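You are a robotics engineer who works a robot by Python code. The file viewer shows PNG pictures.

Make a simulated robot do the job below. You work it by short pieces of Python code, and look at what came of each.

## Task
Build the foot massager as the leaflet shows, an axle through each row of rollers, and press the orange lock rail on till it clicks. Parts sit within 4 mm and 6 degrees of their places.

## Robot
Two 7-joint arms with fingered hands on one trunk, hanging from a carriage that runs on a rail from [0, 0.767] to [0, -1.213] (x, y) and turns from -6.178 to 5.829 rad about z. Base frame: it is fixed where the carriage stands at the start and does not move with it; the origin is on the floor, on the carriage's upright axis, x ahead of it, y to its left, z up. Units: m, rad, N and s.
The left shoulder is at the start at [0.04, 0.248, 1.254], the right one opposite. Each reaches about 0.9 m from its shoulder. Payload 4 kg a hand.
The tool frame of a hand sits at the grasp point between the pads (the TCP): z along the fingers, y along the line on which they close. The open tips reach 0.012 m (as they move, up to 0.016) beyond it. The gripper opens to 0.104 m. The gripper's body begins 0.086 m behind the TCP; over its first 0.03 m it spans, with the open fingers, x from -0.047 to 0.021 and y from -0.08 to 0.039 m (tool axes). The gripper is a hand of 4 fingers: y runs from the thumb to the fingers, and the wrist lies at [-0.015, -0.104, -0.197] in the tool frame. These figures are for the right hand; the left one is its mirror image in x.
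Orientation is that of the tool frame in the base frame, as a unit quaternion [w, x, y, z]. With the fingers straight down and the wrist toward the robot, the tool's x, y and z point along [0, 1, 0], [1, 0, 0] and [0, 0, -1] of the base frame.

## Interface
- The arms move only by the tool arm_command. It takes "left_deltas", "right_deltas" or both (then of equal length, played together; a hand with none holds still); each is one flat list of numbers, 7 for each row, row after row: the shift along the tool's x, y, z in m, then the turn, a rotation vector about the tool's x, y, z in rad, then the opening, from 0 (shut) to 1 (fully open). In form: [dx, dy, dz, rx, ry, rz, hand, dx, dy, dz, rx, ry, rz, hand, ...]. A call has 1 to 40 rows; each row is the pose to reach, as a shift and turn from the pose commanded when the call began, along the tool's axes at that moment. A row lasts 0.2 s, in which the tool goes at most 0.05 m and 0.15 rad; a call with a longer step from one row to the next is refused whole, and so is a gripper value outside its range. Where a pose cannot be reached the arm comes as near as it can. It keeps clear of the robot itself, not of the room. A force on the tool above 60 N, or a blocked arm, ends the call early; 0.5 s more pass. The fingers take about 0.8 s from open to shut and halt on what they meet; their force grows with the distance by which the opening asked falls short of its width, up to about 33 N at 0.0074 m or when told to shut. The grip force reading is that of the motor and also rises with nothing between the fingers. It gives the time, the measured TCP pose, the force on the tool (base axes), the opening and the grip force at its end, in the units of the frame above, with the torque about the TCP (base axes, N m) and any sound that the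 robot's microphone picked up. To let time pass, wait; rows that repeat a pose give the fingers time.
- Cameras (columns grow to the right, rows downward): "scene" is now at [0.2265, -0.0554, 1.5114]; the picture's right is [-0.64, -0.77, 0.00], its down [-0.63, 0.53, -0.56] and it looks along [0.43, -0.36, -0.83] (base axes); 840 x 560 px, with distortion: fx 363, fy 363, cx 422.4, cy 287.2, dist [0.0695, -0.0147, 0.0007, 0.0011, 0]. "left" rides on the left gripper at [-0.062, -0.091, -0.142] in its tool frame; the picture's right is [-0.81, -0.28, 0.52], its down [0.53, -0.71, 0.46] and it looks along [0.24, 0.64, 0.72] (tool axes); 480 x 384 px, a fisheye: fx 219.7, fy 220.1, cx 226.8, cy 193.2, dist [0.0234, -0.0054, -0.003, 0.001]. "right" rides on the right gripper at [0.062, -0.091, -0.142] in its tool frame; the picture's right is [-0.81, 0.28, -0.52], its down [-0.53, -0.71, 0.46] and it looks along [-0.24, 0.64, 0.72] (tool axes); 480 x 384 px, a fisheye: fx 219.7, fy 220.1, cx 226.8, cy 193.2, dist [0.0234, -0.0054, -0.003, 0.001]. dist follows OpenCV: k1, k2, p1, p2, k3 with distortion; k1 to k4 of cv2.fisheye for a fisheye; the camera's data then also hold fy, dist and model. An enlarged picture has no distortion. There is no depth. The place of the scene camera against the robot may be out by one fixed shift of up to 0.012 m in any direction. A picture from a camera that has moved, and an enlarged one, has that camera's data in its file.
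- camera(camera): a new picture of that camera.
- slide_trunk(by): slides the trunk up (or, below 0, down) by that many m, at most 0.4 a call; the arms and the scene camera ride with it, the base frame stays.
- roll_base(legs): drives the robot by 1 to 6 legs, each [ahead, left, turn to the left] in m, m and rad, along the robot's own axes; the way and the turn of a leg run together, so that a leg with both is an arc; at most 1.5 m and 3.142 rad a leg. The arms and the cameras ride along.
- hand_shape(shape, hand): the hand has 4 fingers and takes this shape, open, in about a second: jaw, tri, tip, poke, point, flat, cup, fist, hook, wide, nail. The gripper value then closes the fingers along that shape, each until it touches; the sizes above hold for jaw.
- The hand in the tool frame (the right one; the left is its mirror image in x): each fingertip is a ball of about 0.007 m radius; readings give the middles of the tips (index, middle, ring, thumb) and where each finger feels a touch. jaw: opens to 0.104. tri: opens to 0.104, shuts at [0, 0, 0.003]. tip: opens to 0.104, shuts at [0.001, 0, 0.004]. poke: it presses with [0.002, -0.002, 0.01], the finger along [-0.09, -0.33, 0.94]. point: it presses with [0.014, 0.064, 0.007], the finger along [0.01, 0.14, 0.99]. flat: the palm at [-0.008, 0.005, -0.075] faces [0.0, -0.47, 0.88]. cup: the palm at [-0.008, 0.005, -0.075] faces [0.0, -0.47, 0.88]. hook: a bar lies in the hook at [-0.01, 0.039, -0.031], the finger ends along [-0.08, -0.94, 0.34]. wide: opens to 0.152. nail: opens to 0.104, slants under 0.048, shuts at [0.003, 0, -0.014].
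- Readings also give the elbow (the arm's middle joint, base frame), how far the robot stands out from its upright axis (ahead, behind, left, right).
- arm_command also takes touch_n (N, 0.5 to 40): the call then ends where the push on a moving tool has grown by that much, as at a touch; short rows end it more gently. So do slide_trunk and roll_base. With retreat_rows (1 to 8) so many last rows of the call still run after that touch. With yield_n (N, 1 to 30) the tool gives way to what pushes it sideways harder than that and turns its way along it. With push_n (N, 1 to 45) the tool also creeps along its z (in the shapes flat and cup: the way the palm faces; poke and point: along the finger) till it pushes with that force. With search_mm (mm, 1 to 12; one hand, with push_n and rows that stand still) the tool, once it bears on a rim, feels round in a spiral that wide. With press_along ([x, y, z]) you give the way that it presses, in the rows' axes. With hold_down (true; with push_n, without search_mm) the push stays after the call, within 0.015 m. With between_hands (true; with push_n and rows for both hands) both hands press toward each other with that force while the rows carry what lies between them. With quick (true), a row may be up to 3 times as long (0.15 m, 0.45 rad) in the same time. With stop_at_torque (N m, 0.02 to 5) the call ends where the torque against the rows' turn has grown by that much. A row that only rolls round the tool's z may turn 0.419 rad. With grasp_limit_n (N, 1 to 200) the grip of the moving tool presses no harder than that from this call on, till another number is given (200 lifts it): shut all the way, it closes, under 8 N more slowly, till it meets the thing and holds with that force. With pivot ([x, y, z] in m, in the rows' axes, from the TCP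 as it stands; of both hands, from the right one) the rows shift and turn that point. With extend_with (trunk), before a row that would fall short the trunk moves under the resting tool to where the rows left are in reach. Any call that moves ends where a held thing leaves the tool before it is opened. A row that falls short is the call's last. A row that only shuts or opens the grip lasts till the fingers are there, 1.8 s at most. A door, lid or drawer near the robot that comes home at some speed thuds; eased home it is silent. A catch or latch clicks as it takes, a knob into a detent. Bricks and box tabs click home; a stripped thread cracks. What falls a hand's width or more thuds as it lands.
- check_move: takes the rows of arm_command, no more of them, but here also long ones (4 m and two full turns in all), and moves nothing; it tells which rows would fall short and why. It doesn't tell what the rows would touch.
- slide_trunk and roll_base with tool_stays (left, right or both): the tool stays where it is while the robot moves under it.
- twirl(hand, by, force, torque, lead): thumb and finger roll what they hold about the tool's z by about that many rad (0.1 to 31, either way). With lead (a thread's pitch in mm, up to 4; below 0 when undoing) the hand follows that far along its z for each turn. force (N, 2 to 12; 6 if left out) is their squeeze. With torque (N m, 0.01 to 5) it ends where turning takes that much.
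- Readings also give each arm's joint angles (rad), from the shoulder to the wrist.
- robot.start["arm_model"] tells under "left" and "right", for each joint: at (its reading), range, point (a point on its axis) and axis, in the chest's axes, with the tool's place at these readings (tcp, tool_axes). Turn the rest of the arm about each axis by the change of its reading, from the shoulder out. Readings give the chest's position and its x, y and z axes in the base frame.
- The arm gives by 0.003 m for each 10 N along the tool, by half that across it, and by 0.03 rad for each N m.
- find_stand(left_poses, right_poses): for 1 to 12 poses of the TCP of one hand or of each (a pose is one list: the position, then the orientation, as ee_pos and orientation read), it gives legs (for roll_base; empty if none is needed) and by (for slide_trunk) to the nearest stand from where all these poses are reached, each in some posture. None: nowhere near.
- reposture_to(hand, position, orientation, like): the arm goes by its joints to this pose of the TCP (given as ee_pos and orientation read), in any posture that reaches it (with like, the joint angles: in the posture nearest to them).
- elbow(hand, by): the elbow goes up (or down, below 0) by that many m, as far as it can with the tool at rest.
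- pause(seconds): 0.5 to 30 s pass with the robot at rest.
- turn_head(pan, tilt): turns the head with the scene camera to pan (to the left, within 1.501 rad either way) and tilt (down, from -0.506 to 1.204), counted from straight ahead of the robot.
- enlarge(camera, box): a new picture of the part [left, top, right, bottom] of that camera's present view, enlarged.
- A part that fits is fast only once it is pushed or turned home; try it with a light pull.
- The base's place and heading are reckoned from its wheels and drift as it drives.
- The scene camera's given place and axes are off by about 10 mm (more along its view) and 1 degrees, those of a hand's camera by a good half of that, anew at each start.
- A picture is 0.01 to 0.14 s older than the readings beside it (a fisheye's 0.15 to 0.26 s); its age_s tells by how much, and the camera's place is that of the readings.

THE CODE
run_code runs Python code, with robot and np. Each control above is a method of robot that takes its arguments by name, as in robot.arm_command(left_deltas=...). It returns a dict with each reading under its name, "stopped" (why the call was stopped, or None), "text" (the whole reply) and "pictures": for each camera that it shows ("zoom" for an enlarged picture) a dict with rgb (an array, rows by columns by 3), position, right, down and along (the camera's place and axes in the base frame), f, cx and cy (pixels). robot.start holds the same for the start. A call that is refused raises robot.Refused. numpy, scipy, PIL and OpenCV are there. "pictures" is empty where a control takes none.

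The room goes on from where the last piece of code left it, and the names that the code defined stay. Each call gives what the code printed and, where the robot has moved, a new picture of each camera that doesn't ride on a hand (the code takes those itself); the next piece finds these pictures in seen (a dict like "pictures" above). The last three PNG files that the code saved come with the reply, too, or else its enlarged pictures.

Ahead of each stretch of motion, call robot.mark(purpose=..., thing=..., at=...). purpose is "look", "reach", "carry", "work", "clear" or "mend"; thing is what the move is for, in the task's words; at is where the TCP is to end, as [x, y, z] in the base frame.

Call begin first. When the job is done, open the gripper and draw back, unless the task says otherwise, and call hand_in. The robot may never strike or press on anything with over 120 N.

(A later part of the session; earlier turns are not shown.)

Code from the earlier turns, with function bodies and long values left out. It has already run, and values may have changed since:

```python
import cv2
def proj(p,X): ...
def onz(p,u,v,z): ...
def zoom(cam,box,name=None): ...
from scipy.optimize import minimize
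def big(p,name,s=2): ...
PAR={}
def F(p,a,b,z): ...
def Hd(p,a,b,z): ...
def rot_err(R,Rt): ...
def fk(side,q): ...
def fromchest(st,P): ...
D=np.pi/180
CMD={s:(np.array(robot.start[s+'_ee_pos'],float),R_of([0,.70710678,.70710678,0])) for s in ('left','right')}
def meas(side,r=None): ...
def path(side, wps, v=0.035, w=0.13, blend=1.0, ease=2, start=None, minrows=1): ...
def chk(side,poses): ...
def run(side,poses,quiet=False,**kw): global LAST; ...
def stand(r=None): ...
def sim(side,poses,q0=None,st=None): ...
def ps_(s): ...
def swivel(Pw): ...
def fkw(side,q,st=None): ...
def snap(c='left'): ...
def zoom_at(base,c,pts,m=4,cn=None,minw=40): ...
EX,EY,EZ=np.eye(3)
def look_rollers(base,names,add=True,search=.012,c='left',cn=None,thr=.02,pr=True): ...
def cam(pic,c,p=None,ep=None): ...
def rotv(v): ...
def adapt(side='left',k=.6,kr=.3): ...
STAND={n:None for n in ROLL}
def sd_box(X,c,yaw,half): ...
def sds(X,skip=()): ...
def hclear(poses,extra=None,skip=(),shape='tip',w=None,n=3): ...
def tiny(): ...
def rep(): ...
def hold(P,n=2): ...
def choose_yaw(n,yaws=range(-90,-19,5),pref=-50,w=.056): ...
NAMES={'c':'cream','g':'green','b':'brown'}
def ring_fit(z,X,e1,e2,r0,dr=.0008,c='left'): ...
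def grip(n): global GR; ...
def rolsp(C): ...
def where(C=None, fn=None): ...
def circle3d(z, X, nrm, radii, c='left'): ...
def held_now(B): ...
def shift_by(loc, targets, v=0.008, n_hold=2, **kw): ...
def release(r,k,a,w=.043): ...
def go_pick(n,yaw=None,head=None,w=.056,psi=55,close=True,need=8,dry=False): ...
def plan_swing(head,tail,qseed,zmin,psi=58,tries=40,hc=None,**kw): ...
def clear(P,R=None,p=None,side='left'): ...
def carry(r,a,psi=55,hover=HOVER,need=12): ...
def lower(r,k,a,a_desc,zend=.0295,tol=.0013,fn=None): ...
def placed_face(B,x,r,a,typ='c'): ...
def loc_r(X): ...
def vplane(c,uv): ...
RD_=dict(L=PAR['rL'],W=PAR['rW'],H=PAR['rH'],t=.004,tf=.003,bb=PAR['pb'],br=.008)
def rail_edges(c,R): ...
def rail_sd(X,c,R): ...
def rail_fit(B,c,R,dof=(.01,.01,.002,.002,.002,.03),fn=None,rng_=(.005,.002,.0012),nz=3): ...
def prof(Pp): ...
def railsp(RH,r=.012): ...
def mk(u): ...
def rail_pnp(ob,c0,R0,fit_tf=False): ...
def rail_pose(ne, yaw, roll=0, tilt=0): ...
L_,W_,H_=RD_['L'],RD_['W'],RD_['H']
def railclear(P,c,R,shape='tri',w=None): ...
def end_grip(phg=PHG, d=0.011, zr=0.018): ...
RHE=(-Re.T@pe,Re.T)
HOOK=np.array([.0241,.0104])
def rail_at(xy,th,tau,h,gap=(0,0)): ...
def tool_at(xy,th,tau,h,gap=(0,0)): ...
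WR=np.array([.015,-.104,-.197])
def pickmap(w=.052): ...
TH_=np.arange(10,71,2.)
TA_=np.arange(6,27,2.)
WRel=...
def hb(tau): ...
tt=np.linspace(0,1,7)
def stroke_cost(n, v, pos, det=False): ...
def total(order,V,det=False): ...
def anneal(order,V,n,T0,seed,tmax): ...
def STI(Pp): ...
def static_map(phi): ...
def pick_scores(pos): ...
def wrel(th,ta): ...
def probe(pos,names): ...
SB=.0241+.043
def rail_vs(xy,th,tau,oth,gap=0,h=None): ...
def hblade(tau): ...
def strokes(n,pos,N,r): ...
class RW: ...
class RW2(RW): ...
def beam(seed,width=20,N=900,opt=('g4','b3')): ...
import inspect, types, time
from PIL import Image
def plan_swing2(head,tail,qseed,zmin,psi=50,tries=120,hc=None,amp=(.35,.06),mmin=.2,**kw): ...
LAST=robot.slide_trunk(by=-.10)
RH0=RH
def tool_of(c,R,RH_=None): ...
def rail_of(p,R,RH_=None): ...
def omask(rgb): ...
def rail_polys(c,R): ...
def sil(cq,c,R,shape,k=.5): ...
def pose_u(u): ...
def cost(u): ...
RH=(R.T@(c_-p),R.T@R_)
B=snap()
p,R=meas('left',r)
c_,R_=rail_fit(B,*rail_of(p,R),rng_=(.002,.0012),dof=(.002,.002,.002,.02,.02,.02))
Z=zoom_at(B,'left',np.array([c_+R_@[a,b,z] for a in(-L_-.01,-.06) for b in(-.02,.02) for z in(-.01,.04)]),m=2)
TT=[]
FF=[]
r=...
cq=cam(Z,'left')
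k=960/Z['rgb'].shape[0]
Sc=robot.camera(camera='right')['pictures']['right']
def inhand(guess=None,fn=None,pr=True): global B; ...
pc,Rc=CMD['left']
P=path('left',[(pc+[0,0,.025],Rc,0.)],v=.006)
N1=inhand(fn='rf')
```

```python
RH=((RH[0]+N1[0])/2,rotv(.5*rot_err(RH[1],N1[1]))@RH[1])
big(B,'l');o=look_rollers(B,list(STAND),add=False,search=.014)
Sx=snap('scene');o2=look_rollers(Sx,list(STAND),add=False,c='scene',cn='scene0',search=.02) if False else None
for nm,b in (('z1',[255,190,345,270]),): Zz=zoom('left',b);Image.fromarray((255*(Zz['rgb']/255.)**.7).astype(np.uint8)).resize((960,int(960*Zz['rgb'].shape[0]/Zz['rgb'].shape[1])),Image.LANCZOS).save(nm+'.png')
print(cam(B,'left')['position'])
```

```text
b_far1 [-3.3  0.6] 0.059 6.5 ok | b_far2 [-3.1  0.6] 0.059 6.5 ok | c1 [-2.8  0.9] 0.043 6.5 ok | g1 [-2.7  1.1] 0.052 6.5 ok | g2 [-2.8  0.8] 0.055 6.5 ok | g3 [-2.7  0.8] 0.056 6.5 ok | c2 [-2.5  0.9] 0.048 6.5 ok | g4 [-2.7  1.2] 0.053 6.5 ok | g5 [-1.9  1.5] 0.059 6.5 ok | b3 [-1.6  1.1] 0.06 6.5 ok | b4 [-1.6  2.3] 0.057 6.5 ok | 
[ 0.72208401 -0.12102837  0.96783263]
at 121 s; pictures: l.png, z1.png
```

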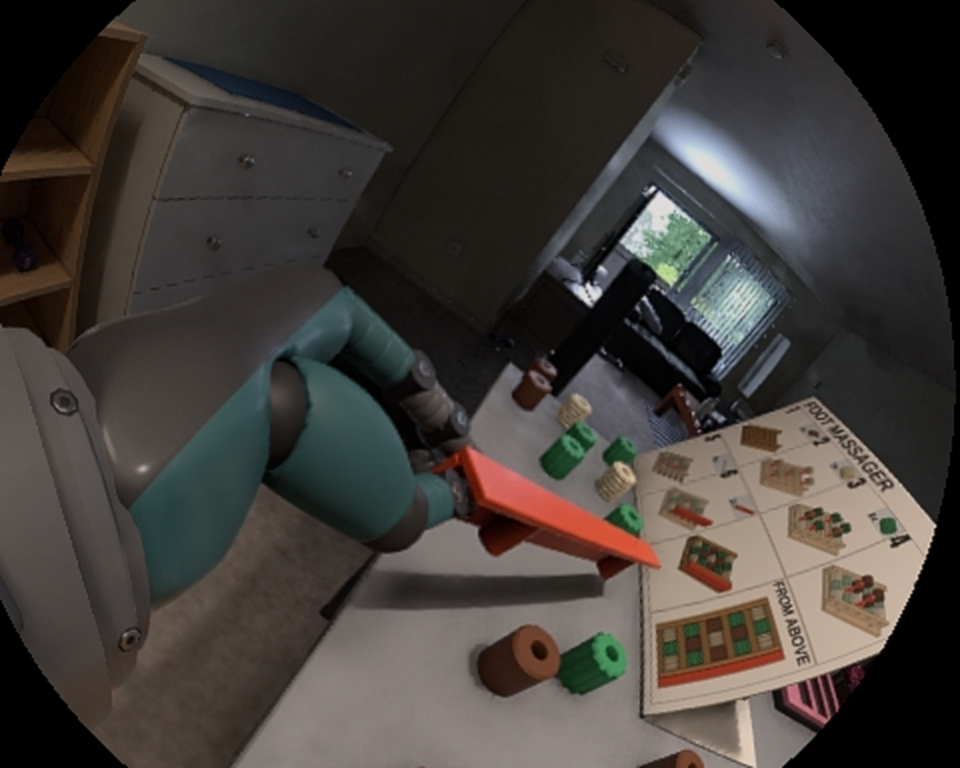

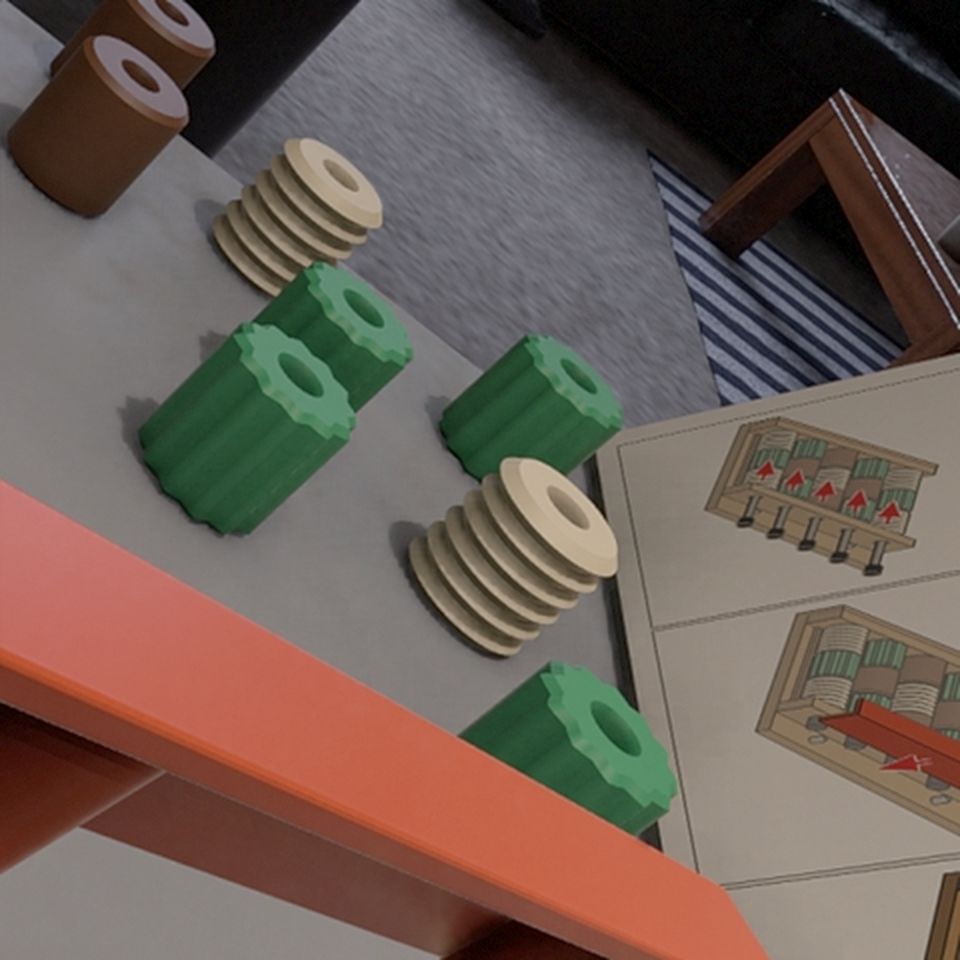

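```python
for n in STAND:
    d=(o[n][:2]-[PAR[n+'_x'],PAR[n+'_y']]) if n in o else np.array([-.0015,.002])
    PAR[n+'_x']+=d[0];PAR[n+'_y']+=d[1]
PAR['fx']-=.001;PAR['fy']+=.001;PAR['hx']-=.001;PAR['hy']+=.001
def setRH():
    global RHE,WRel
    RHE=RH;WRel=np.array([[(lambda p,R:p+R@WR)(*tool_at((0,0),th,ta,hb(ta))) for ta in TA_] for th in TH_])
old=WRel.copy();setRH();print(old[10,3],WRel[10,3])
POS0={n:np.array([PAR[n+'_x'],PAR[n+'_y']]) for n in STAND}
print(fromchest(stand(),np.array([[.04,.2483,0]])),np.linalg.norm(fk('left',np.array([0,0,0,.03,0,0,0.]))[2][5]-fk('left',np.zeros(7))[2][1]))
shR=np.array([.249,-.101,1.021]);shR2=shR.copy()
t0=time.time();SOL=[]
for seed in range(8):
    b=beam(seed,width=12,N=700,opt=('g4','b3'))
    if b:
        SOL.append(b);print(seed,round(b[0]*1000,1),[(p[0],p[1][2:4].round(3).tolist(),round(float(p[2])*1000,1),round(float(p[1][11])*1000)) for p in b[1]]);print('   ',[(n,round(s*1000),y,ph) for n,s,y,ph in pick_scores(b[2])])
    if time.time()-t0>70:break
tiny()
```

```text
[-0.35205803  0.10955969  0.88818335] [-0.3549689   0.1021161   0.86680566]
[[ 0.24930611 -0.10045647  1.0215    ]] 0.6767949933002786
died 8 ['g4', 'g3', 'b3', 'c2', 'g2', 'b_far2', 'c1', 'b_far1']
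died 8 ['b3', 'g4', 'g3', 'c2', 'g2', 'b_far2', 'c1', 'b_far1']
died 8 ['b3', 'g4', 'g3', 'c2', 'g2', 'b_far2', 'c1', 'b_far1']
died 8 ['b3', 'g4', 'g3', 'c2', 'g2', 'b_far2', 'c1', 'b_far1']
died 8 ['b3', 'g4', 'g3', 'c2', 'g2', 'b_far2', 'c1', 'b_far1']
died 8 ['b3', 'g4', 'g3', 'c2', 'g2', 'b_far2', 'c1', 'b_far1']
at 121 s; pictures: t.png
```

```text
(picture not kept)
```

```python
shR2=np.array([.249,-.22,1.021])
t0=time.time();SOL=[]
for seed in range(8):
    b=beam(seed,width=12,N=700,opt=('g4','b3'))
    if b:
        SOL.append(b);print(seed,round(b[0]*1000,1),[(p[0],p[1][2:4].round(3).tolist(),round(float(p[2])*1000,1),round(float(p[1][11])*1000)) for p in b[1]]);print('   ',[(n,round(s*1000),y,ph) for n,s,y,ph in pick_scores(b[2])])
    if time.time()-t0>70:break
tiny()
```

```text
0 -5.5 [('g4', [0.989, -0.331], 11.2, 0), ('g3', [0.888, -0.18], 10.2, 71), ('b3', [0.869, -0.257], 12.5, 0), ('c2', [0.991, -0.223], 11.0, 0), ('g2', [1.038, -0.316], 6.7, 103), ('b_far2', [0.987, -0.175], 4.9, 94), ('c1', [1.041, -0.27], 4.3, 30), ('b_far1', [1.077, -0.237], 10.4, 87), ('g1', [1.087, -0.344], 7.7, 0)]
    [('c2', -5, 20.0, 33), ('c1', -4, -30.0, 33), ('g3', 38, -75.0, 33), ('g6', 19, 25.0, 33), ('g5', 7, -75.0, 45), ('g4', 9, -15.0, 33), ('g2', 22, -15.0, 33), ('g1', 13, -40.0, 33), ('b_far2', 75, -55.0, 33), ('b3', 41, -100.0, 33), ('b_far1', 57, -25.0, 33), ('b4', 17, -60.0, 45)]
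1 3.1 [('b3', [0.86, -0.263], 9.0, 0), ('g4', [0.969, -0.311], 15.2, 0), ('g3', [0.862, -0.211], 11.7, 68), ('c2', [0.927, -0.192], 10.0, 0), ('g2', [1.03, -0.328], 10.5, 71), ('b_far2', [0.962, -0.226], 9.7, 73), ('c1', [1.053, -0.246], 3.3, 28), ('b_far1', [1.096, -0.253], 7.8, 95), ('g1', [1.074, -0.334], 8.5, 0)]
    [('c2', 10, -85.0, 33), ('c1', 6, -55.0, 33), ('g6', 19, 25.0, 33), ('g3', 17, -80.0, 33), ('g5', 8, -65.0, 45), ('g4', 3, 5.0, 33), ('g2', 9, -20.0, 33), ('g1', 17, -20.0, 33), ('b_far2', 49, -80.0, 33), ('b3', 32, -100.0, 33), ('b_far1', 20, -30.0, 33), ('b4', 17, -60.0, 45)]
2 4.1 [('b3', [0.845, -0.26], 9.0, 0), ('g4', [0.998, -0.33], 12.7, 0), ('g3', [0.85, -0.209], 9.9, 53), ('c2', [0.936, -0.187], 10.1, 0), ('g2', [0.928, -0.25], 7.8, 0), ('b_far2', [0.977, -0.23], 12.7, 72), ('c1', [1.031, -0.283], 5.1, 25), ('b_far1', [1.092, -0.277], 10.4, 77), ('g1', [1.061, -0.351], 7.2, 0)]
    [('c2', 23, -75.0, 33), ('c1', 5, -65.0, 33), ('g6', 19, 25.0, 33), ('g3', 16, -100.0, 33), ('g5', 10, 25.0, 45), ('g4', 8, -10.0, 33), ('g1', 7, -40.0, 33), ('g2', 4, -30.0, 33), ('b_far2', 70, -75.0, 33), ('b_far1', 29, -25.0, 33), ('b4', 17, -60.0, 45), ('b3', 17, -100.0, 33)]
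3 7.0 [('b3', [0.848, -0.255], 11.3, 0), ('g4', [0.954, -0.314], 7.0, 0), ('g3', [0.85, -0.187], 8.9, 72), ('c2', [0.931, -0.221], 9.6, 0), ('g2', [1.038, -0.32], 9.1, 43), ('b_far2', [1.017, -0.176], 10.4, 75), ('c1', [1.022, -0.275], 9.0, 26), ('b_far1', [1.082, -0.262], 9.5, 84), ('g1', [1.093, -0.348], 8.4, 0)]
    [('c2', 15, -95.0, 33), ('c1', 8, -45.0, 33), ('g3', 29, -100.0, 33), ('g6', 19, 25.0, 33), ('g5', 7, -50.0, 45), ('g4', 24, -85.0, 33), ('g2', 20, -15.0, 33), ('g1', 7, -35.0, 33), ('b_far2', 72, -55.0, 33), ('b_far1', 35, -15.0, 33), ('b3', 21, -100.0, 33), ('b4', 17, -60.0, 45)]
4 4.7 [('b3', [0.871, -0.257], 15.4, 0), ('g4', [0.972, -0.316], 14.3, 0), ('g3', [0.858, -0.175], 10.7, 73), ('c2', [0.961, -0.257], 8.7, 0), ('g2', [1.03, -0.346], 6.9, 38), ('b_far2', [1.019, -0.179], 8.1, 65), ('c1', [1.05, -0.269], 4.7, 20), ('b_far1', [1.09, -0.265], 5.1, 77), ('g1', [1.093, -0.35], 4.9, 0)]
    [('c2', 10, -80.0, 33), ('c1', 5, -25.0, 33), ('g3', 43, -100.0, 33), ('g6', 19, 25.0, 33), ('g5', 7, -75.0, 45), ('g4', 17, -80.0, 33), ('g2', 14, -45.0, 33), ('g1', 7, -35.0, 33), ('b_far2', 70, -55.0, 33), ('b3', 41, -100.0, 33), ('b_far1', 31, -30.0, 33), ('b4', 17, -60.0, 45)]
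5 3.9 [('b3', [0.852, -0.257], 8.8, 0), ('g4', [0.973, -0.328], 11.3, 0), ('g3', [0.85, -0.187], 10.8, 85), ('c2', [0.945, -0.252], 9.4, 0), ('g2', [1.038, -0.328], 8.5, 76), ('b_far2', [0.998, -0.185], 15.1, 99), ('c1', [1.017, -0.277], 8.2, 27), ('b_far1', [1.079, -0.263], 7.5, 84), ('g1', [1.085, -0.351], 5.7, 0)]
    [('c2', 7, -80.0, 33), ('c1', 4, -40.0, 33), ('g3', 29, -100.0, 33), ('g6', 19, 25.0, 33), ('g5', 13, -65.0, 45), ('g4', 10, -70.0, 33), ('g2', 17, -15.0, 33), ('g1', 8, -40.0, 33), ('b_far2', 77, -60.0, 33), ('b_far1', 35, -15.0, 33), ('b3', 21, -100.0, 33), ('b4', 17, -60.0, 45)]
6 3.0 [('b3', [0.863, -0.259], 13.3, 0), ('g4', [0.973, -0.331], 8.7, 0), ('g3', [0.846, -0.176], 8.1, 62), ('c2', [0.92, -0.175], 9.1, 0), ('g2', [1.03, -0.347], 9.6, 43), ('b_far2', [0.963, -0.213], 7.9, 92), ('c1', [1.036, -0.261], 3.0, 28), ('b_far1', [1.094, -0.256], 5.4, 76), ('g1', [1.078, -0.352], 7.1, 0)]
    [('c2', 8, -90.0, 33), ('c1', 3, -70.0, 33), ('g3', 32, -100.0, 33), ('g6', 19, 25.0, 33), ('g5', 8, -70.0, 45), ('g4', 6, -10.0, 33), ('g2', 13, -40.0, 33), ('g1', 13, -55.0, 33), ('b_far2', 50, -80.0, 33), ('b3', 36, -100.0, 33), ('b_far1', 20, -30.0, 33), ('b4', 17, -60.0, 45)]
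at 121 s; pictures: t.png
```

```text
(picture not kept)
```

```python
BEST=max(SOL,key=lambda b:b[0])
for p in BEST[1]: print(p[0],p[1][:4].round(3),p[1][4:11].round(0),p[1][11].round(3),p[1][12].round(0))
ubv=lambda th:np.array([-np.cos(th*D),np.sin(th*D)]);uov=lambda th:np.array([-np.sin(th*D),-np.cos(th*D)])
# a hook state is (x,y of the nest, theta, tau, height of the boss's foot)
def hs_tool(s): return tool_at(s[:2],s[2],s[3],s[4])
def hs_now(P=None):
    c,R=rail_of(*(P or CMD['left']));th=180-np.degrees(np.arctan2(R[1,0],R[0,0]));ta=np.degrees(np.arcsin(R[2,0]));Bb=c+R@[-RD_['bb'],0,0]
    return np.array([*(Bb[:2]+HOOK[0]*ubv(th)+HOOK[1]*uov(th)),th,ta,Bb[2]-PAR['zt']])
def hup(ta,tip=.050): return tip+.056*np.sin(ta*D)
def hpath(states,s0=None,blend=.7):
    # states: (state,speed m per row)
    prev=hs_now() if s0 is None else np.array(s0);wp=[]
    for s,v in states:
        s=np.array(s,float);n=max(1,int(np.ceil(max(abs(s[2]-prev[2]),abs(s[3]-prev[3]))/4)))
        for k in range(1,n+1):wp.append((*hs_tool(prev+(s-prev)*k/n),0.,v/.035))
        prev=s
    return path('left',wp,w=.11,blend=blend,start=None if s0 is None else (*hs_tool(s0),0.))
_t=np.arange(0,6.28,.26);CYL=np.array([[.018*np.cos(t),.018*np.sin(t),z] for t in _t for z in(.005,.017,.028,.039)]+[[.009*np.cos(t),.009*np.sin(t),.039] for t in _t[::3]])
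RPTS=np.array([[a,b,z] for a in np.linspace(-L_,L_,9) for b,z in((-W_,0),(-W_,H_),(W_,H_),(W_,H_-.004))]+[[s*RD_['bb'],.0082,0] for s in(-1,1)])
def rcheck(P,pos,skip=()):
    out={};Cs=[rail_of(p,R) for p,R,_ in P];Cs=Cs+[((a[0]+b[0])/2,a[1]) for a,b in zip(Cs[:-1],Cs[1:])]
    ns=[n for n in pos if n not in skip];X=np.array([[*pos[n],PAR['zt']] for n in ns])[:,None]+CYL;d=np.array([rail_sd(X,c,R).min(1) for c,R in Cs]).min(0);out.update(zip(ns,d))
    Y=np.array([c+RPTS@R.T for c,R in Cs]);out.update({k:v.min() for k,v in sds(Y,tuple(STAND)).items()})
    return sorted([(round(float(v)*1000),k) for k,v in out.items()])[:3]
def setpos(pos):
    for n,v in pos.items():PAR[n+'_x'],PAR[n+'_y']=map(float,v)
def getpos(): return {n:np.array([PAR[n+'_x'],PAR[n+'_y']]) for n in STAND}
def blade_states(p0,th,d,ta,g=.005):
    a=p0+SB*ubv(th);h=hblade(ta);s=lambda t,hh:[*(a+t*uov(th)),th,ta,hh]
    return s(-g,hup(ta)),[(s(-g,h),.014),(s(d,h),.013),(s(d-.004,h+.008),.010),(s(d-.005,hup(ta,.046)),.018)]
def hook_states(P0,v,g=(.005,.004)):
    V,E,TH,TA=v[:2],v[2:4],v[4:7],v[7:10];o=lambda th,k=1:-k*(g[0]*ubv(th)+g[1]*uov(th))
    return [*(P0+o(TH[0])),TH[0],TA[0],hup(TA[0])],[([*(P0+o(TH[0])),TH[0],TA[0],hb(TA[0])],.014),([*P0,TH[0],TA[0],hb(TA[0])],.008),([*V,TH[1],TA[1],hb(TA[1])],.02),([*E,TH[2],TA[2],hb(TA[2])],.02),([*(E+o(TH[2],.8)),TH[2],TA[2],hb(TA[2])+.004],.006),([*(E+o(TH[2])),TH[2],TA[2],hup(TA[2])],.018)]
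def simplan(plan_,pr=True):
    pos=getpos();sv=getpos();s=hs_now();q=np.array(LAST['left_joint angles']);st=stand();tot=0
    for n,v,_ in plan_:
        if n=='g1': st=(st[0]-.12,st[1],st[2]);s=s+[0,-.12,0,0,0]
        S=[];P0=pos[n]
        if v[11]>0: h,T=blade_states(P0,v[10],v[11],v[12]);S+=[('blade',[(h,.035)]+T)];P0=P0+v[11]*uov(v[10])
        h,T=hook_states(P0,v);S+=[('hook',[(h,.035)]+T)]
        for nm,T in S:
            if s[4]<hup(s[3],.045):T=[([*s[:4],hup(s[3])],.018)]+T
            P=hpath(T,s);r=sim('left',P,q,st);q=r['T'][-1][0];s=np.array(T[-1][0]);tot+=len(P)
            print(n,nm,len(P),'rail',rcheck(P,pos,(n,)),'hand',hclear(P,shape='tri',w=.01,n=1)[0][:2],'e',r['e'],'m',r['m'],'arm',r['c'],'dq',r['dq'],'psi',round(swivel(r['T'][-1][2])),r['q'])
        pos[n]=v[2:4];setpos(pos)
    setpos(sv);print(tot,'rows')
print(hs_now());simplan(BEST[1])
```

```text
b3 [ 0.857 -0.253  0.848 -0.255] [35. 13. 12.  9. 16. 11. 31.] 0.0 7.0
g4 [ 1.059 -0.32   0.954 -0.314] [45. 42. 30.  9. 12. 13. 71.] 0.0 8.0
g3 [ 1.01  -0.26   0.85  -0.187] [52. 52. 53. 12. 22. 11. 44.] 0.072 14.0
c2 [ 1.019 -0.272  0.931 -0.221] [46. 66. 58.  8. 21. 21. 63.] 0.0 6.0
g2 [ 1.119 -0.298  1.038 -0.32 ] [29. 50. 15. 12. 19. 21. 54.] 0.043 6.0
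b_far2 [ 1.138 -0.225  1.017 -0.176] [49. 52. 52. 14. 13. 20. 30.] 0.075 10.0
c1 [ 1.154 -0.272  1.022 -0.275] [26. 28. 26. 10. 22. 16. 42.] 0.026 10.0
b_far1 [ 1.146 -0.26   1.082 -0.262] [32. 30. 30. 16. 12. 17. 33.] 0.084 6.0
g1 [ 1.165 -0.343  1.093 -0.348] [23. 33. 23. 11. 16. 19. 31.] 0.0 7.0
[ 9.55734965e-01 -2.75135936e-01  4.87634479e+01  1.58812878e+01
  4.41638356e-02]
b3 hook 21 rail [(-4, 'farwall'), (3, 'table'), (9, 'g5')] hand (-61, 'ax2') e 0.0003 m 0.13 arm -0.049 dq 0.16 psi 36 [ 2.22  0.13  2.31  2.39  1.29 -0.83 -1.62]
g4 hook 26 rail [(5, 'table'), (11, 'b3'), (13, 'leaflet')] hand (-46, 'ax2') e 0.0003 m 0.16 arm -0.048 dq 0.18 psi 36 [ 2.27  0.43  2.04  2.11  0.56 -0.8  -1.42]
g3 blade 18 rail [(15, 'table'), (20, 'g2'), (31, 'g4')] hand (69, 'farwall') e 0.0003 m 0.43 arm 0.06 dq 0.15 psi 33 [ 2.5   0.85  1.68  1.72 -0.15 -0.85 -1.19]
g3 hook 25 rail [(4, 'table'), (8, 'c2'), (13, 'g4')] hand (62, 'table') e 0.0002 m 0.34 arm 0.117 dq 0.15 psi 43 [ 2.55  0.92  1.43  2.18 -0.39 -1.54 -1.1 ]
c2 hook 31 rail [(5, 'table'), (9, 'g1'), (12, 'g4')] hand (14, 'g3') e 0.0002 m 0.37 arm 0.089 dq 0.19 psi 44 [ 2.49  0.81  1.42  1.88 -0.61 -1.15 -0.94]
g2 blade 16 rail [(15, 'table'), (27, 'c1'), (29, 'b_far2')] hand (82, 'table') e 0.0002 m 0.3 arm 0.093 dq 0.24 psi 31 [ 2.65  1.35  1.53  1.01 -0.41 -0.84 -0.95]
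g2 hook 29 rail [(3, 'g1'), (5, 'table'), (31, 'g4')] hand (21, 'g3') e 0.0002 m 0.22 arm 0.069 dq 0.4 psi 48 [ 2.08  0.34  1.97  1.68  1.87 -0.33 -2.6 ]
b_far2 blade 20 rail [(15, 'table'), (22, 'b_far1'), (34, 'c1')] hand (52, 'g3') e 0.0298 m 0.0 arm -0.044 dq 0.61 psi -159 [-0.27  0.61  1.43  1.44  2.86  0.73 -1.17]
b_far2 hook 21 rail [(4, 'g1'), (4, 'table'), (12, 'c1')] hand (83, 'table') e 0.0816 m 0.0 arm -0.037 dq 1.21 psi 111 [ 1.09  0.91  1.73  1.59  2.86  1.23 -3.  ]
c1 blade 14 rail [(15, 'table'), (19, 'b_far1'), (40, 'b_far2')] hand (83, 'b_far2') e 0.0579 m 0.0 arm -0.023 dq 0.61 psi 97 [ 1.04  1.2   2.02  0.71  2.86  0.43 -3.  ]
c1 hook 24 rail [(4, 'table'), (6, 'g1'), (15, 'c2')] hand (15, 'b_far2') e 0.033 m 0.0 arm -0.052 dq 0.45 psi 107 [ 1.21  0.26  1.67  1.9   2.64  0.5  -2.62]
b_far1 blade 21 rail [(15, 'table'), (34, 'c1'), (43, 'g2')] hand (36, 'g3') e 0.0087 m 0.0 arm -0.054 dq 0.59 psi -122 [-0.73  0.85  1.22  1.06  2.83  0.55 -0.44]
b_far1 hook 20 rail [(4, 'table'), (12, 'b_far2'), (14, 'g1')] hand (25, 'b_far2') e 0.0002 m 0.0 arm 0.051 dq 0.39 psi -159 [-0.23  0.61  1.33  1.66  2.86  1.07 -1.27]
g1 hook 22 rail [(5, 'table'), (8, 'leaflet'), (11, 'g2')] hand (16, 'b_far2') e 0.0002 m 0.0 arm -0.057 dq 0.37 psi 178 [ 0.14  0.59  1.36  1.64  2.6   1.06 -1.48]
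308 rows
at 121 s; pictures: none, as the robot has not moved
```

```python
_t_,_R_,_P_,_A_=fk('left',np.array(LAST['left_joint angles']));A7=_R_.T@_A_[6];LU=np.linalg.norm(_P_[3]-_P_[1]);LF_=np.linalg.norm(_P_[5]-_P_[3]);print(A7.round(3),LU,LF_,np.arccos(_A_[4]@_A_[6]),((_P_[5]-_P_[3])/LF_)@_A_[4],(_R_.T@(_P_[5]-_t_)).round(4))
HS=np.array([(.026,.003,-.038,.008),(.028,.026,-.042,.009),(.033,.024,-.075,.014),(.033,0,-.092,.014),(.033,-.025,-.11,.014),(.015,-.044,-.117,.035),(.015,-.07,-.15,.045),(.015,-.104,-.197,.055),(.009,.007,.004,.007)])
def setHT():
    global HT,AT
    HT=np.array([(lambda p,R:p+HS[:,:3]@R.T)(*tool_at((0,0),0,ta,0)) for ta in range(0,31)]);AT=np.array([tool_at((0,0),0,ta,0)[1]@A7 for ta in range(0,31)])
setHT()
def body(X,th,ta,h,oth,sh,q6min=.55,psi=38):
    i=np.clip(np.round(ta).astype(int),0,30);c,s=np.cos(-th*D)[:,None],np.sin(-th*D)[:,None];T=HT[i];Y=np.stack([c*T[...,0]-s*T[...,1]+X[:,:1],s*T[...,0]+c*T[...,1]+X[:,1:],T[...,2]+h[:,None]],-1);r=HS[:,3]
    dh=np.linalg.norm(Y[:,:,None,:2]-oth,axis=-1)-.018;dv=(Y[...,2]-PAR['zt']-.039)[...,None];d1=(np.hypot(np.maximum(dh,0),np.maximum(dv,0)).min(-1)-r).min(1)
    p=PAR;fb=lambda Y:sd_box(Y,F(p,0,0,p['Hw']/2),p['fyaw'],np.array([p['G']+p['Tf'],p['Lh'],p['Hw']/2]));d2=(fb(Y)-r).min(1)
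    ss=np.array([.03,.08,.13,.18]);Bb=X-HOOK[0]*np.c_[-c[:,0],-s[:,0]]-HOOK[1]*np.c_[s[:,0],-c[:,0]];Z=np.concatenate([Bb[:,None]+ss[None,:,None]*np.c_[-c[:,0],-s[:,0]][:,None],(PAR['zt']+h[:,None]+ss*np.sin(ta*D)[:,None]+.008)[...,None]],-1);d2=np.minimum(d2,fb(Z).min(1)-.012)
    w=Y[:,7];u=w-sh;L=np.linalg.norm(u,axis=1);u/=L[:,None];up=EZ-u*u[:,2:];up/=np.linalg.norm(up,axis=1)[:,None];rt=np.cross(u,up);a=(LU**2-LF_**2+L**2)/(2*L);rr=np.sqrt(np.maximum(LU**2-a*a,0))
    el=sh+u*a[:,None]+rr[:,None]*(up*np.cos(psi*D)+rt*np.sin(psi*D));tops=np.array([Hd(p,0,(3-k)*p['hP'],.16) for k in range(1,6)])
    def sg(a,b): 
        d=b-a;t=np.clip(((tops[None]-a[:,None])*d[:,None]).sum(-1)/(d*d).sum(-1)[:,None],0,1);return np.linalg.norm(a[:,None]+t[...,None]*d[:,None]-tops,axis=-1).min(1)
    d3=np.minimum(sg(np.tile(sh,(len(X),1)),el)-.065,sg(el,w)-.055)
    A=AT[i];A=np.c_[c[:,0]*A[:,0]-s[:,0]*A[:,1],s[:,0]*A[:,0]+c[:,0]*A[:,1],A[:,2]];q6=np.arccos(np.clip(np.abs(((w-el)*A).sum(1))/LF_,0,1))
    return np.min([d1-.004,d2-.008,d3-.012,.008+(q6-q6min)*.05,.008+(L-.36)*.2],0),q6,d3
s=hs_now();print(body(s[None,:2],s[2:3],s[3:4],s[4:5],np.array([[2,2.]]),shR,psi=swivel(fkw('left',LAST['left_joint angles'])[2])),sim('left',[(*CMD['left'],0)])['c'])
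for x,y in ((.86,-.2),(.95,-.31),(1.03,-.32),(1.1,-.26),(1.25,-.27),(1.265,-.337)):
    th=np.arange(15,71,5.)
    for ta in (10,18):
        o_=body(np.tile([x,y],(len(th),1)),th,th*0+ta,hb(th*0+ta),np.array([[2,2.]]),shR);print((x,y),ta,(o_[0]*1000).round().astype(int),o_[1].round(1))
```

```text
[-0.    -0.602 -0.799] 0.32591469193207706 0.3528364854192625 1.0860578067534927 -0.9961826292798024 [ 0.015  -0.1044 -0.1972]
(array([0.02039397]), array([1.00093719]), array([0.09125565])) 0.089
(0.86, -0.2) 10 [-51 -51 -26  -3  -1   2   6  11  16  21  27  33] [1.  1.1 1.2 1.3 1.3 1.4 1.4 1.5 1.5 1.5 1.5 1.5]
(0.86, -0.2) 18 [-47 -25  -7  -6  -4  -1   3   7  12  18  23  29] [0.7 0.8 0.9 1.  1.1 1.2 1.2 1.3 1.3 1.3 1.4 1.4]
(0.95, -0.31) 10 [-20 -15  -7  -5  -4   5  20  23  27  31  37  42] [0.8 0.8 0.8 0.9 0.9 1.  1.1 1.1 1.1 1.2 1.2 1.2]
(0.95, -0.31) 18 [10  9 10 13 14 16 18 21 25 29 33 35] [0.6 0.6 0.6 0.6 0.7 0.8 0.9 0.9 1.  1.  1.1 1.1]
(1.03, -0.32) 10 [-5 -5 -5 -5 -4  4 22 26 28 29 30 31] [0.7 0.7 0.7 0.7 0.8 0.8 0.9 0.9 0.9 1.  1.  1. ]
(1.03, -0.32) 18 [ 8  5  5  6  8 11 14 17 20 22 24 26] [0.5 0.5 0.5 0.5 0.6 0.6 0.7 0.7 0.8 0.8 0.9 0.9]
(1.1, -0.26) 10 [-5 -5 -4  7 15 17 18 20 21 22 21 17] [0.6 0.6 0.6 0.6 0.7 0.7 0.8 0.8 0.8 0.8 0.8 0.7]
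(1.1, -0.26) 18 [ 3  1  1  2  4  7 10 12 15 17 18 18] [0.5 0.4 0.4 0.4 0.5 0.5 0.6 0.6 0.7 0.7 0.8 0.8]
(1.25, -0.27) 10 [  4   4  -2  -6 -11 -20 -20 -20 -20 -20  -8  -1] [0.6 0.5 0.4 0.3 0.2 0.  0.  0.  0.  0.  0.2 0.4]
(1.25, -0.27) 18 [ 11   3  -3  -9 -12 -20 -20 -20 -20 -20 -10  -3] [0.6 0.5 0.3 0.2 0.1 0.  0.  0.  0.  0.  0.2 0.3]
(1.265, -0.337) 10 [-25 -18 -10  -3 -14 -20 -20 -20 -20 -20 -20 -17] [0.7 0.6 0.5 0.3 0.1 0.  0.  0.  0.  0.  0.  0. ]
(1.265, -0.337) 18 [ -3   1   6  -1 -10 -20 -20 -20 -20 -20 -20 -20] [0.8 0.6 0.5 0.4 0.2 0.  0.  0.  0.  0.  0.  0. ]
at 121 s; pictures: none, as the robot has not moved
```

```python
src=inspect.getsource(body)
src=src.replace("q6=np.arccos(np.clip(np.abs(((w-el)*A).sum(1))/LF_,0,1))","f=(w-el)/LF_;fr=np.cross(f,EZ);fr/=np.linalg.norm(fr,axis=1)[:,None];fu=np.cross(fr,f);q6=np.maximum((-A*fu).sum(1)-.10,(-A*fr).sum(1)-.3)").replace(".008+(q6-q6min)*.05",".008+q6*.05")
exec(src)
s2=inspect.getsource(strokes)
s2=s2.replace("    B_=np.c_[P0,P0","""    j=np.where(cl>.002)[0]
    if len(j):
        bc=body(xs[j].reshape(-1,2),th[j].ravel(),ta[j].ravel(),hb(ta[j].ravel()),oth,sh)[0].reshape(len(j),14).min(1);cl[j]=np.minimum(cl[j],bc)
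    B_=np.c_[P0,P0""").replace("pre[dp==0]=1","pre=np.minimum(pre,np.minimum(body(xr[:,0],thp,tap,hblade(tap),oth,sh)[0],body(xr[:,-1],thp,tap,hblade(tap),oth,sh)[0]));pre[dp==0]=1").replace("r.uniform(8,22,N),r.uniform(8,22,N)]","r.uniform(8,19,N),r.uniform(8,20,N)]").replace("8+14*r.random(N)**2","7+12*r.random(N)**2")
exec(s2)
t0=time.time();SOL=[]
for seed in range(10):
    b=beam(seed,width=12,N=900,opt=('g4','b3'))
    if b:
        SOL.append(b);print(seed,round(b[0]*1000,1),[(p[0],p[1][2:4].round(3).tolist(),round(float(p[2])*1000,1),round(float(p[1][11])*1000)) for p in b[1]]);print('   ',[(n,round(s*1000),y,ph) for n,s,y,ph in pick_scores(b[2])])
    if time.time()-t0>80:break
tiny()
```

```text
0 -2.4 [('g4', [0.979, -0.329], 12.5, 0), ('g3', [0.912, -0.181], 16.9, 82), ('b3', [0.862, -0.257], 12.4, 23), ('c2', [0.995, -0.218], 11.5, 0), ('g2', [1.019, -0.346], 4.2, 69), ('b_far2', [0.992, -0.281], 4.4, 106), ('c1', [1.049, -0.261], 2.2, 23), ('b_far1', [1.092, -0.273], 4.9, 78), ('g1', [1.081, -0.35], 3.5, 0)]
    [('c2', 10, -75.0, 33), ('c1', -1, 0.0, 33), ('g3', 51, -90.0, 33), ('g6', 19, 25.0, 33), ('g5', 8, -65.0, 45), ('g4', -2, 10.0, 33), ('g2', -1, -10.0, 33), ('g1', -1, -50.0, 33), ('b_far2', 40, -75.0, 33), ('b3', 31, -100.0, 33), ('b_far1', 31, -30.0, 33), ('b4', 17, -60.0, 45)]
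1 -0.2 [('g4', [0.996, -0.337], 7.2, 0), ('b3', [0.859, -0.255], 21.1, 25), ('g3', [0.905, -0.186], 18.5, 71), ('c2', [0.994, -0.235], 10.2, 0), ('g2', [1.036, -0.322], 5.9, 0), ('b_far2', [1.014, -0.179], 14.1, 78), ('c1', [1.038, -0.269], 2.6, 26), ('b_far1', [1.085, -0.268], 6.4, 80), ('g1', [1.073, -0.338], 2.0, 0)]
    [('c2', 0, 10.0, 33), ('c1', 3, -35.0, 33), ('g3', 41, -90.0, 33), ('g6', 19, 25.0, 33), ('g5', 10, -70.0, 45), ('g4', 8, -5.0, 33), ('g2', 5, -35.0, 33), ('g1', 2, -25.0, 33), ('b_far2', 80, -55.0, 33), ('b_far1', 32, -20.0, 33), ('b3', 31, -100.0, 33), ('b4', 17, -60.0, 45)]
2 1.6 [('g4', [1.023, -0.356], 9.2, 77), ('g3', [0.9, -0.179], 12.9, 93), ('b3', [0.868, -0.253], 7.6, 15), ('c2', [0.971, -0.239], 11.0, 0), ('g2', [1.032, -0.297], 11.0, 47), ('b_far2', [1.034, -0.176], 7.6, 89), ('c1', [1.015, -0.253], 2.3, 26), ('b_far1', [1.089, -0.226], 2.3, 76), ('g1', [1.082, -0.35], 2.4, 0)]
    [('c2', 2, -70.0, 33), ('c1', 4, -30.0, 33), ('g3', 44, -85.0, 33), ('g6', 19, 25.0, 33), ('g2', 12, -55.0, 33), ('g5', 8, -80.0, 45), ('g4', 9, -55.0, 33), ('g1', 14, -55.0, 33), ('b3', 41, -100.0, 33), ('b_far2', 40, -45.0, 33), ('b_far1', 26, -25.0, 33), ('b4', 17, -60.0, 45)]
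3 -0.2 [('g4', [0.986, -0.336], 8.0, 0), ('g3', [0.881, -0.177], 8.4, 106), ('c2', [0.97, -0.219], 10.2, 0), ('g2', [0.977, -0.293], 5.4, 68), ('b_far2', [1.025, -0.191], 8.9, 96), ('c1', [1.041, -0.285], 2.2, 23), ('b_far1', [1.096, -0.269], 2.3, 97), ('g1', [1.088, -0.342], 5.7, 0)]
    [('c2', 1, -55.0, 33), ('c1', 0, -15.0, 33), ('g3', 33, -80.0, 33), ('g6', 19, 25.0, 33), ('g5', 2, 25.0, 45), ('g2', 9, -70.0, 33), ('g4', 15, -85.0, 33), ('g1', 6, -20.0, 33), ('b_far2', 67, -55.0, 33), ('b3', 50, -100.0, 33), ('b_far1', 21, -30.0, 33), ('b4', 17, -60.0, 45)]
4 4.5 [('g4', [0.963, -0.329], 6.8, 0), ('g3', [0.912, -0.193], 18.4, 101), ('c2', [0.973, -0.246], 13.9, 0), ('g2', [1.005, -0.337], 7.4, 106), ('b_far2', [1.028, -0.184], 9.1, 71), ('c1', [1.051, -0.278], 4.5, 26), ('b_far1', [1.092, -0.275], 4.7, 84), ('g1', [1.045, -0.349], 5.0, 0)]
    [('c2', 5, -65.0, 33), ('c1', 5, -25.0, 33), ('g3', 24, -90.0, 33), ('g6', 19, 25.0, 33), ('g5', 6, -90.0, 45), ('g4', 8, -10.0, 33), ('g2', 7, -50.0, 33), ('g1', 12, -50.0, 33), ('b_far2', 70, -50.0, 33), ('b3', 50, -100.0, 33), ('b_far1', 31, -30.0, 33), ('b4', 17, -60.0, 45)]
at 121 s; pictures: t.png
```

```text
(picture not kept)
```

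```python
def evs(n,V,pos,det=False):
    V=np.atleast_2d(V);N=len(V);sh=shR2 if n=='g1' else shR;p0=pos[n];oth=np.array([q for k,q in pos.items() if k!=n])
    Vv,E,TH,TA,thp,dp,tap=V[:,:2],V[:,2:4],V[:,4:7],V[:,7:10],V[:,10],V[:,11],V[:,12];ub=np.c_[-np.cos(thp*D),np.sin(thp*D)];nn=-np.c_[np.sin(thp*D),np.cos(thp*D)];o={}
    t4=np.linspace(0,1,5);xs=p0+(t4[None,:,None]*dp[:,None,None])*nn[:,None];P0=xs[:,-1]
    if (dp>0).any():
        xr=xs+SB*ub[:,None];xr[:,0]-=.004*nn;rp=lambda a:np.repeat(a,5);c,lf=rail_vs(xr.reshape(-1,2),rp(thp),rp(tap),oth,h=rp(hblade(tap)));w=np.c_[xr[:,0],hblade(tap)-hb(tap)]+wrel(thp,tap)
        o.update(b_rail=c.min(1).reshape(N,5).min(1),b_leaf=lf.reshape(N,5).min(1),b_rol=(np.linalg.norm(xs[:,:,None]-oth,axis=-1)-.036).min((1,2)),b_foot=xs[:,-1,1]+.382-.018,b_reach=.008+(.674-np.linalg.norm(w-sh,axis=1))*2,b_body=np.minimum(body(xr[:,0],thp,tap,hblade(tap),oth,sh)[0],body(xr[:,-1],thp,tap,hblade(tap),oth,sh)[0]))
    a1=np.degrees(np.arctan2((Vv-P0)[:,1],-(Vv-P0)[:,0]));a2=np.degrees(np.arctan2((E-Vv)[:,1],-(E-Vv)[:,0]));df=np.c_[TH[:,0]-a1,TH[:,1]-a1,TH[:,1]-a2,TH[:,2]-a2];o['ang']=.008+np.minimum(df.min(1)-28,81-df.max(1))*.002
    f=lambda a,b,c:np.concatenate([a[:,None]+(b-a)[:,None]*tt.reshape(1,-1,*[1]*(a.ndim-1)),b[:,None]+(c-b)[:,None]*tt.reshape(1,-1,*[1]*(a.ndim-1))],1)
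    xs=f(P0,Vv,E);th=f(*TH.T);ta=f(*TA.T);X=xs.reshape(-1,2);c,lf=rail_vs(X,th.ravel(),ta.ravel(),oth);c0,l0=rail_vs(xs[:,[0,-1]].reshape(-1,2),th[:,[0,-1]].ravel(),ta[:,[0,-1]].ravel(),oth,.0035)
    re=np.linalg.norm(np.c_[X,np.zeros(len(X))]+wrel(th.ravel(),ta.ravel())-sh,axis=1).reshape(N,14);re[:,0]+=.003
    o.update(rail=c.min(1).reshape(N,14).min(1),rail0=c0.min(1).reshape(N,2).min(1),leaf=np.minimum(lf.reshape(N,14).min(1),l0.reshape(N,2).min(1)),rol=(np.linalg.norm(X[:,None]-oth,axis=-1)-.036).min(1).reshape(N,14).min(1),foot=(xs[:,1:,1]+.382-.018).min(1)+.001,edge=(-.148-.018-xs[...,1]).min(1)-.002,reach=.008+(.675-re.max(1))*2,body=body(X,th.ravel(),ta.ravel(),hb(ta.ravel()),oth,sh)[0].reshape(N,14).min(1),xmax=.008+(1.092-E[:,0]))
    if det:return {k:round(float(v[0])*1000,1) for k,v in o.items() if v[0]<.009}
    return np.stack(list(o.values()),1)
pen=lambda c:np.exp(-np.minimum(np.maximum(c,-.02),.03)/.0025)
def vlen(n,V,pos):
    V=np.atleast_2d(V);return .01*(np.abs(np.diff(V[:,4:7])).sum(1)/60+np.abs(np.diff(V[:,7:10])).sum(1)/30+V[:,11]*8)
def ptotal(order,Vs,pos0,start=0,cs=None):
    pos=dict(pos0);out=[]
    for i,(n,v) in enumerate(zip(order,Vs)):
        out.append(cs[i] if cs is not None and i<start else float(pen(evs(n,v,pos)).sum()+vlen(n,v,pos)[0]));pos[n]=v[2:4]
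    out.append(float(pen(np.array([s[1] for s in pick_scores(pos)])).sum()));return out
VLO=np.array([.8,-.36,.8,-.36,12,12,12,6,6,6,20,0,6]);VHI=np.array([1.3,-.17,1.1,-.17,70,70,70,22,22,22,70,.12,18]);VSG=np.array([.012,.012,0,0,4,4,4,2,2,2,3,.006,2])
def refine(order,Vs,pos0,tmax,seed=0):
    r=np.random.default_rng(seed);Vs=[v.copy() for v in Vs];cs=ptotal(order,Vs,pos0);t0=time.time();it=0
    while time.time()-t0<tmax:
        it+=1;i=r.integers(len(order));pos=dict(pos0);pos.update({n:v[2:4] for n,v in zip(order[:i],Vs[:i])});n=order[i];v=Vs[i].copy();mv=r.random()<.65
        if mv: v[2:4]+=r.normal(0,r.choice([.002,.006,.015]),2)
        C=np.clip(v+r.normal(0,1,(40,13))*VSG*r.choice([.15,.4,1],(40,1))*(r.random((40,13))<.4),VLO,VHI);C[0]=np.clip(v,VLO,VHI)
        if v[11]==0:C[:,11]=0
        else:C[:,11]=np.maximum(C[:,11],.008)
        c=pen(evs(n,C,pos)).sum(1)+vlen(n,C,pos);j=c.argmin()
        if not mv:
            if c[j]<cs[i]:Vs[i]=C[j];cs[i]=float(c[j])
        elif c[j]<cs[i]+.3:
            V2=list(Vs);V2[i]=C[j];c2=list(cs);c2[i]=float(c[j]);c2=ptotal(order,V2,pos0,i+1,c2)
            if sum(c2)<sum(cs)+.01*r.random()*(1-(time.time()-t0)/tmax):Vs,cs=V2,c2
    return Vs,cs,it
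def showplan(order,Vs,pos0):
    pos=dict(pos0)
    for n,v in zip(order,Vs):print(n,v[:4].round(3),v[4:11].round(),round(v[11]*1000),round(v[12]),evs(n,v,pos,True));pos[n]=v[2:4]
    print([(n,round(s*1000),y,ph) for n,s,y,ph in pick_scores(pos)])
BEST=max(SOL,key=lambda b:b[0]);ORD=[p[0] for p in BEST[1]];VS=[p[1] for p in BEST[1]];print(np.round(ptotal(ORD,VS,POS0),2))
VS,cs,it=refine(ORD,VS,POS0,80);print(it,np.round(cs,2));showplan(ORD,VS,POS0);simplan([(n,v,0) for n,v in zip(ORD,VS)])
```

```text
[0.16 0.1  0.08 0.12 0.09 0.47 0.52 0.45 0.47]
4536 [0.02 0.01 0.01 0.01 0.01 0.09 0.03 0.04 0.08]
g4 [ 1.025 -0.32   0.968 -0.327] [48. 48. 50.  6.  6.  6. 60.] 0 14 {}
g3 [ 0.912 -0.192  0.882 -0.181] [64. 64. 54.  6.  6.  6. 50.] 67 6 {}
c2 [ 1.116 -0.307  0.965 -0.239] [50. 59. 59.  8.  7.  7. 45.] 0 9 {}
g2 [ 1.054 -0.324  1.021 -0.342] [24. 24. 24. 18. 20. 22. 54.] 63 12 {}
b_far2 [ 1.155 -0.231  1.043 -0.187] [52. 56. 56. 10. 10. 10. 46.] 79 10 {}
c1 [ 1.143 -0.277  1.024 -0.284] [26. 26. 49. 11. 14. 14. 41.] 27 8 {'rail': 9.0}
b_far1 [ 1.172 -0.258  1.084 -0.255] [29. 34. 34. 11. 16. 20. 33.] 83 7 {}
g1 [ 1.227 -0.342  1.076 -0.346] [22. 30. 30. 12. 14. 20. 58.] 0 15 {}
[('c2', 17, -85.0, 33), ('c1', 10, -55.0, 33), ('g3', 29, -100.0, 33), ('g6', 19, 25.0, 33), ('g5', 8, -90.0, 45), ('g4', 10, -10.0, 33), ('g2', 17, -40.0, 33), ('g1', 15, -45.0, 33), ('b3', 50, -100.0, 33), ('b_far2', 44, -40.0, 33), ('b_far1', 39, -30.0, 33), ('b4', 17, -60.0, 45)]
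g4 hook 20 rail [(1, 'b3'), (11, 'table'), (13, 'leaflet')] hand (28, 'table') e 0.0002 m 0.44 arm 0.06 dq 0.15 psi 48 [ 2.05  0.76  1.97  1.88  0.06 -1.16 -0.97]
g3 blade 17 rail [(15, 'table'), (20, 'g2'), (23, 'g4')] hand (63, 'nearwall') e 0.0002 m 0.61 arm 0.076 dq 0.13 psi 52 [ 2.03  1.06  1.86  1.54 -0.1  -1.11 -0.85]
g3 hook 24 rail [(11, 'table'), (18, 'c2'), (20, 'b3')] hand (51, 'table') e 0.0002 m 0.36 arm 0.076 dq 0.24 psi 60 [ 2.01  1.05  1.78  1.99 -0.17 -1.63 -0.82]
c2 hook 28 rail [(10, 'table'), (13, 'g1'), (13, 'g2')] hand (21, 'g3') e 0.0002 m 0.14 arm 0.063 dq 0.18 psi 60 [ 1.94  1.03  1.82  1.7  -0.19 -1.37 -0.75]
g2 blade 17 rail [(15, 'table'), (27, 'c1'), (29, 'b_far2')] hand (92, 'table') e 0.0003 m 0.57 arm 0.072 dq 0.23 psi 59 [ 1.93  1.18  1.79  1.15 -0.3  -0.9  -0.63]
g2 hook 20 rail [(5, 'table'), (12, 'g1'), (20, 'g4')] hand (52, 'c2') e 0.0001 m 0.66 arm 0.04 dq 0.2 psi 66 [ 1.86  0.26  1.82  1.78  0.12 -0.09 -0.73]
b_far2 blade 22 rail [(15, 'table'), (17, 'b_far1'), (37, 'g2')] hand (96, 'g3') e 0.0003 m 0.68 arm 0.08 dq 0.25 psi 53 [ 2.06  1.2   1.76  1.2  -0.21 -0.82 -0.76]
b_far2 hook 18 rail [(7, 'table'), (23, 'g1'), (24, 'c1')] hand (79, 'table') e 0.0003 m 0.46 arm 0.08 dq 0.23 psi 60 [ 2.    1.19  1.71  1.38 -0.29 -1.17 -0.67]
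c1 blade 13 rail [(15, 'table'), (20, 'b_far1'), (34, 'b_far2')] hand (72, 'g3') e 0.0002 m 0.28 arm 0.077 dq 0.21 psi 41 [ 2.03  1.32  2.    0.82 -0.07 -0.5  -1.01]
c1 hook 23 rail [(5, 'g1'), (5, 'table'), (10, 'b_far2')] hand (20, 'g3') e 0.0003 m 0.43 arm -0.048 dq 0.87 psi 44 [ 2.27  0.83  1.74  1.7  -0.22 -0.92 -0.97]
b_far1 blade 19 rail [(15, 'table'), (33, 'c1'), (40, 'b_far2')] hand (41, 'g3') e 0.0001 m 0.42 arm 0.082 dq 0.22 psi 32 [ 2.23  1.19  1.96  1.07  0.28 -0.55 -1.41]
b_far1 hook 19 rail [(5, 'table'), (13, 'g1'), (14, 'b_far2')] hand (22, 'g3') e 0.0002 m 0.0 arm 0.032 dq 0.53 psi 37 [ 2.36  0.73  1.77  1.62  0.09 -0.48 -1.28]
g1 hook 23 rail [(5, 'table'), (9, 'leaflet'), (15, 'c1')] hand (20, 'b_far2') e 0.0002 m 0.43 arm -0.028 dq 0.57 psi 40 [ 2.32  0.7   1.75  1.69  0.16 -0.46 -1.27]
263 rows
at 121 s; pictures: none, as the robot has not moved
```

```python
_rv=inspect.getsource(rail_vs).replace("np.where(h<.044,np.hypot(s,l)-.0082,1))-.018","np.minimum(np.where(h<.044,np.hypot(s,l)-.0082,1),np.where(h+.156*sn<.046,np.hypot(s-.156,l)-.0082,1)))-.018");exec(_rv)
def hb(tau): return np.maximum(.019,.056*np.sin(tau*D)+.007)
setRH();VS[0][7:10]=[9,10,11]
VS,cs,it=refine(ORD,VS,getpos(),15,1);showplan(ORD,VS,getpos())
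GAP=(.006,.004)
def report(P,n,skip=()):
    r=sim('left',P);print(len(P),'rows; rail',rcheck(P,getpos(),(n,) if n else ()),'hand',hclear(P,shape='tri',w=.01,n=1)[0][:2],ps_(r),'psi',round(swivel(r['T'][-1][2])));return r
def safe(P,n,cmin=.02,emax=.002):
    r=report(P,n);t=chk('left',P).split('\n')[0]
    ok=r['c']>cmin and r['e']<emax and rcheck(P,getpos(),(n,) if n else ())[0][0]>=2 and hclear(P,shape='tri',w=.01,n=1)[0][0]>=8 and 'every' in t
    if not ok:print('NOT SAFE',t)
    return ok
def look(names,search=.012,upd=True,fn=None):
    global B
    B=snap();o=look_rollers(B,names,add=False,search=search,thr=.025)
    if upd:setpos({n:v[:2] for n,v in o.items()})
    if fn:
        Zz=zoom('left',[225,215,365,335]);Image.fromarray((255*(Zz['rgb']/255.)**.7).astype(np.uint8)).resize((840,720),Image.LANCZOS).save(fn+'.png')
    return o
def goto_hover(h,n,via=()):
    s=hs_now();T=list(via)+[(h,.035)]
    if s[4]<hup(s[3],.045):T=[([*s[:4],hup(s[3])],.018)]+T
    P=hpath(T)
    if not safe(P,None):return False
    robot.mark(purpose='reach',thing=f'far {NAMES[n[0]]} roller (with the rail as a hook)',at=P[-1][0].tolist());ok=run('left',hold(P,1));adapt(k=.5,kr=.5);return ok
h,T=hook_states(getpos()['g4'],VS[0],GAP);ok=goto_hover(h,'g4');look(['g4','c2','g3','g2'],upd=False,fn='z');N1=inhand()
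```

```text
g4 [ 1.018 -0.322  0.967 -0.328] [44. 44. 44. 11. 12. 13. 63.] 0 13 {}
g3 [ 0.89  -0.184  0.877 -0.183] [65. 65. 54.  6.  6.  6. 47.] 68 7 {}
c2 [ 1.122 -0.307  0.965 -0.243] [50. 54. 56.  7.  7.  7. 46.] 0 10 {}
g2 [ 1.045 -0.321  1.027 -0.339] [24. 24. 24. 17. 19. 19. 55.] 66 10 {}
b_far2 [ 1.158 -0.233  1.044 -0.193] [52. 55. 55. 11. 11. 10. 46.] 79 10 {}
c1 [ 1.143 -0.277  1.024 -0.284] [26. 26. 39. 11. 13. 18. 41.] 27 8 {'rail': 9.0}
b_far1 [ 1.172 -0.258  1.086 -0.256] [28. 33. 33. 11. 18. 19. 33.] 82 7 {}
g1 [ 1.239 -0.34   1.082 -0.345] [22. 30. 30. 12. 13. 18. 58.] 0 15 {}
[('c2', 17, -85.0, 33), ('c1', 10, -55.0, 33), ('g3', 27, -60.0, 33), ('g6', 19, 25.0, 33), ('g5', 8, -90.0, 45), ('g4', 10, -10.0, 33), ('g2', 17, -40.0, 33), ('g1', 13, -40.0, 33), ('b3', 50, -100.0, 33), ('b_far2', 42, -45.0, 33), ('b_far1', 39, -30.0, 33), ('b4', 17, -60.0, 45)]
7 rows; rail [(10, 'g4'), (23, 'c2'), (34, 'leaflet')] hand (64, 'farwall') {'e': np.float64(0.0002), 'm': 0.52, 'c': 0.093, 'q': array([ 1.98,  0.83,  1.94,  1.45,  0.07, -0.69, -0.96]), 'el': array([ 0.51, -0.28,  1.09]), 'dq': 0.13} psi 50
t123.3 stop=None pos=[ 0.9958 -0.1964  0.8616] err=[ 0.6 -0.8 -4. ] rerr=[0.1 0.1 0.2] F=[-1.0, 0.8, -0.1] w=0.0 g=32.9 q=[1.962, 0.831, 1.943, 1.447, 0.075, -0.682, -0.949] el=[0.5166, -0.2788, 1.0868] chest=[-0.0003, -0.0673, 1.0219]
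    ['left_touch: [[-0.0087, -0.0023, 0.0032], [0.0085, -0.002, 0.0023], -, [0.0006, -0.007, 0.0019]]', "left joints allow a turn about the tool's z of: [2.269, -0.698]"]
g4 [ 1.4 -1.6] 0.051 6.5 ok | c2 [-10.9   4.3] 0.006 7.1 WEAK | g3 [-1.1 11.9] 0.001 7.1 WEAK | g2 [ 1.  -1.1] 0.058 6.5 ok | 
rail shift [-0.7 -0.4  0.5] turn [-1.31  0.92  0.04] sd [0.7 0.3 0.4] 358 0.15
turn in hand since grasp [1.7 5.3 2.4] tip foot [ 1.1758 -0.3695  0.0428] tips [[121.0, -14.0, 25.0], [122.0, -15.0, 8.0], [122.0, -1.0, 17.0]]
at 123 s; pictures: scene, z.png
```

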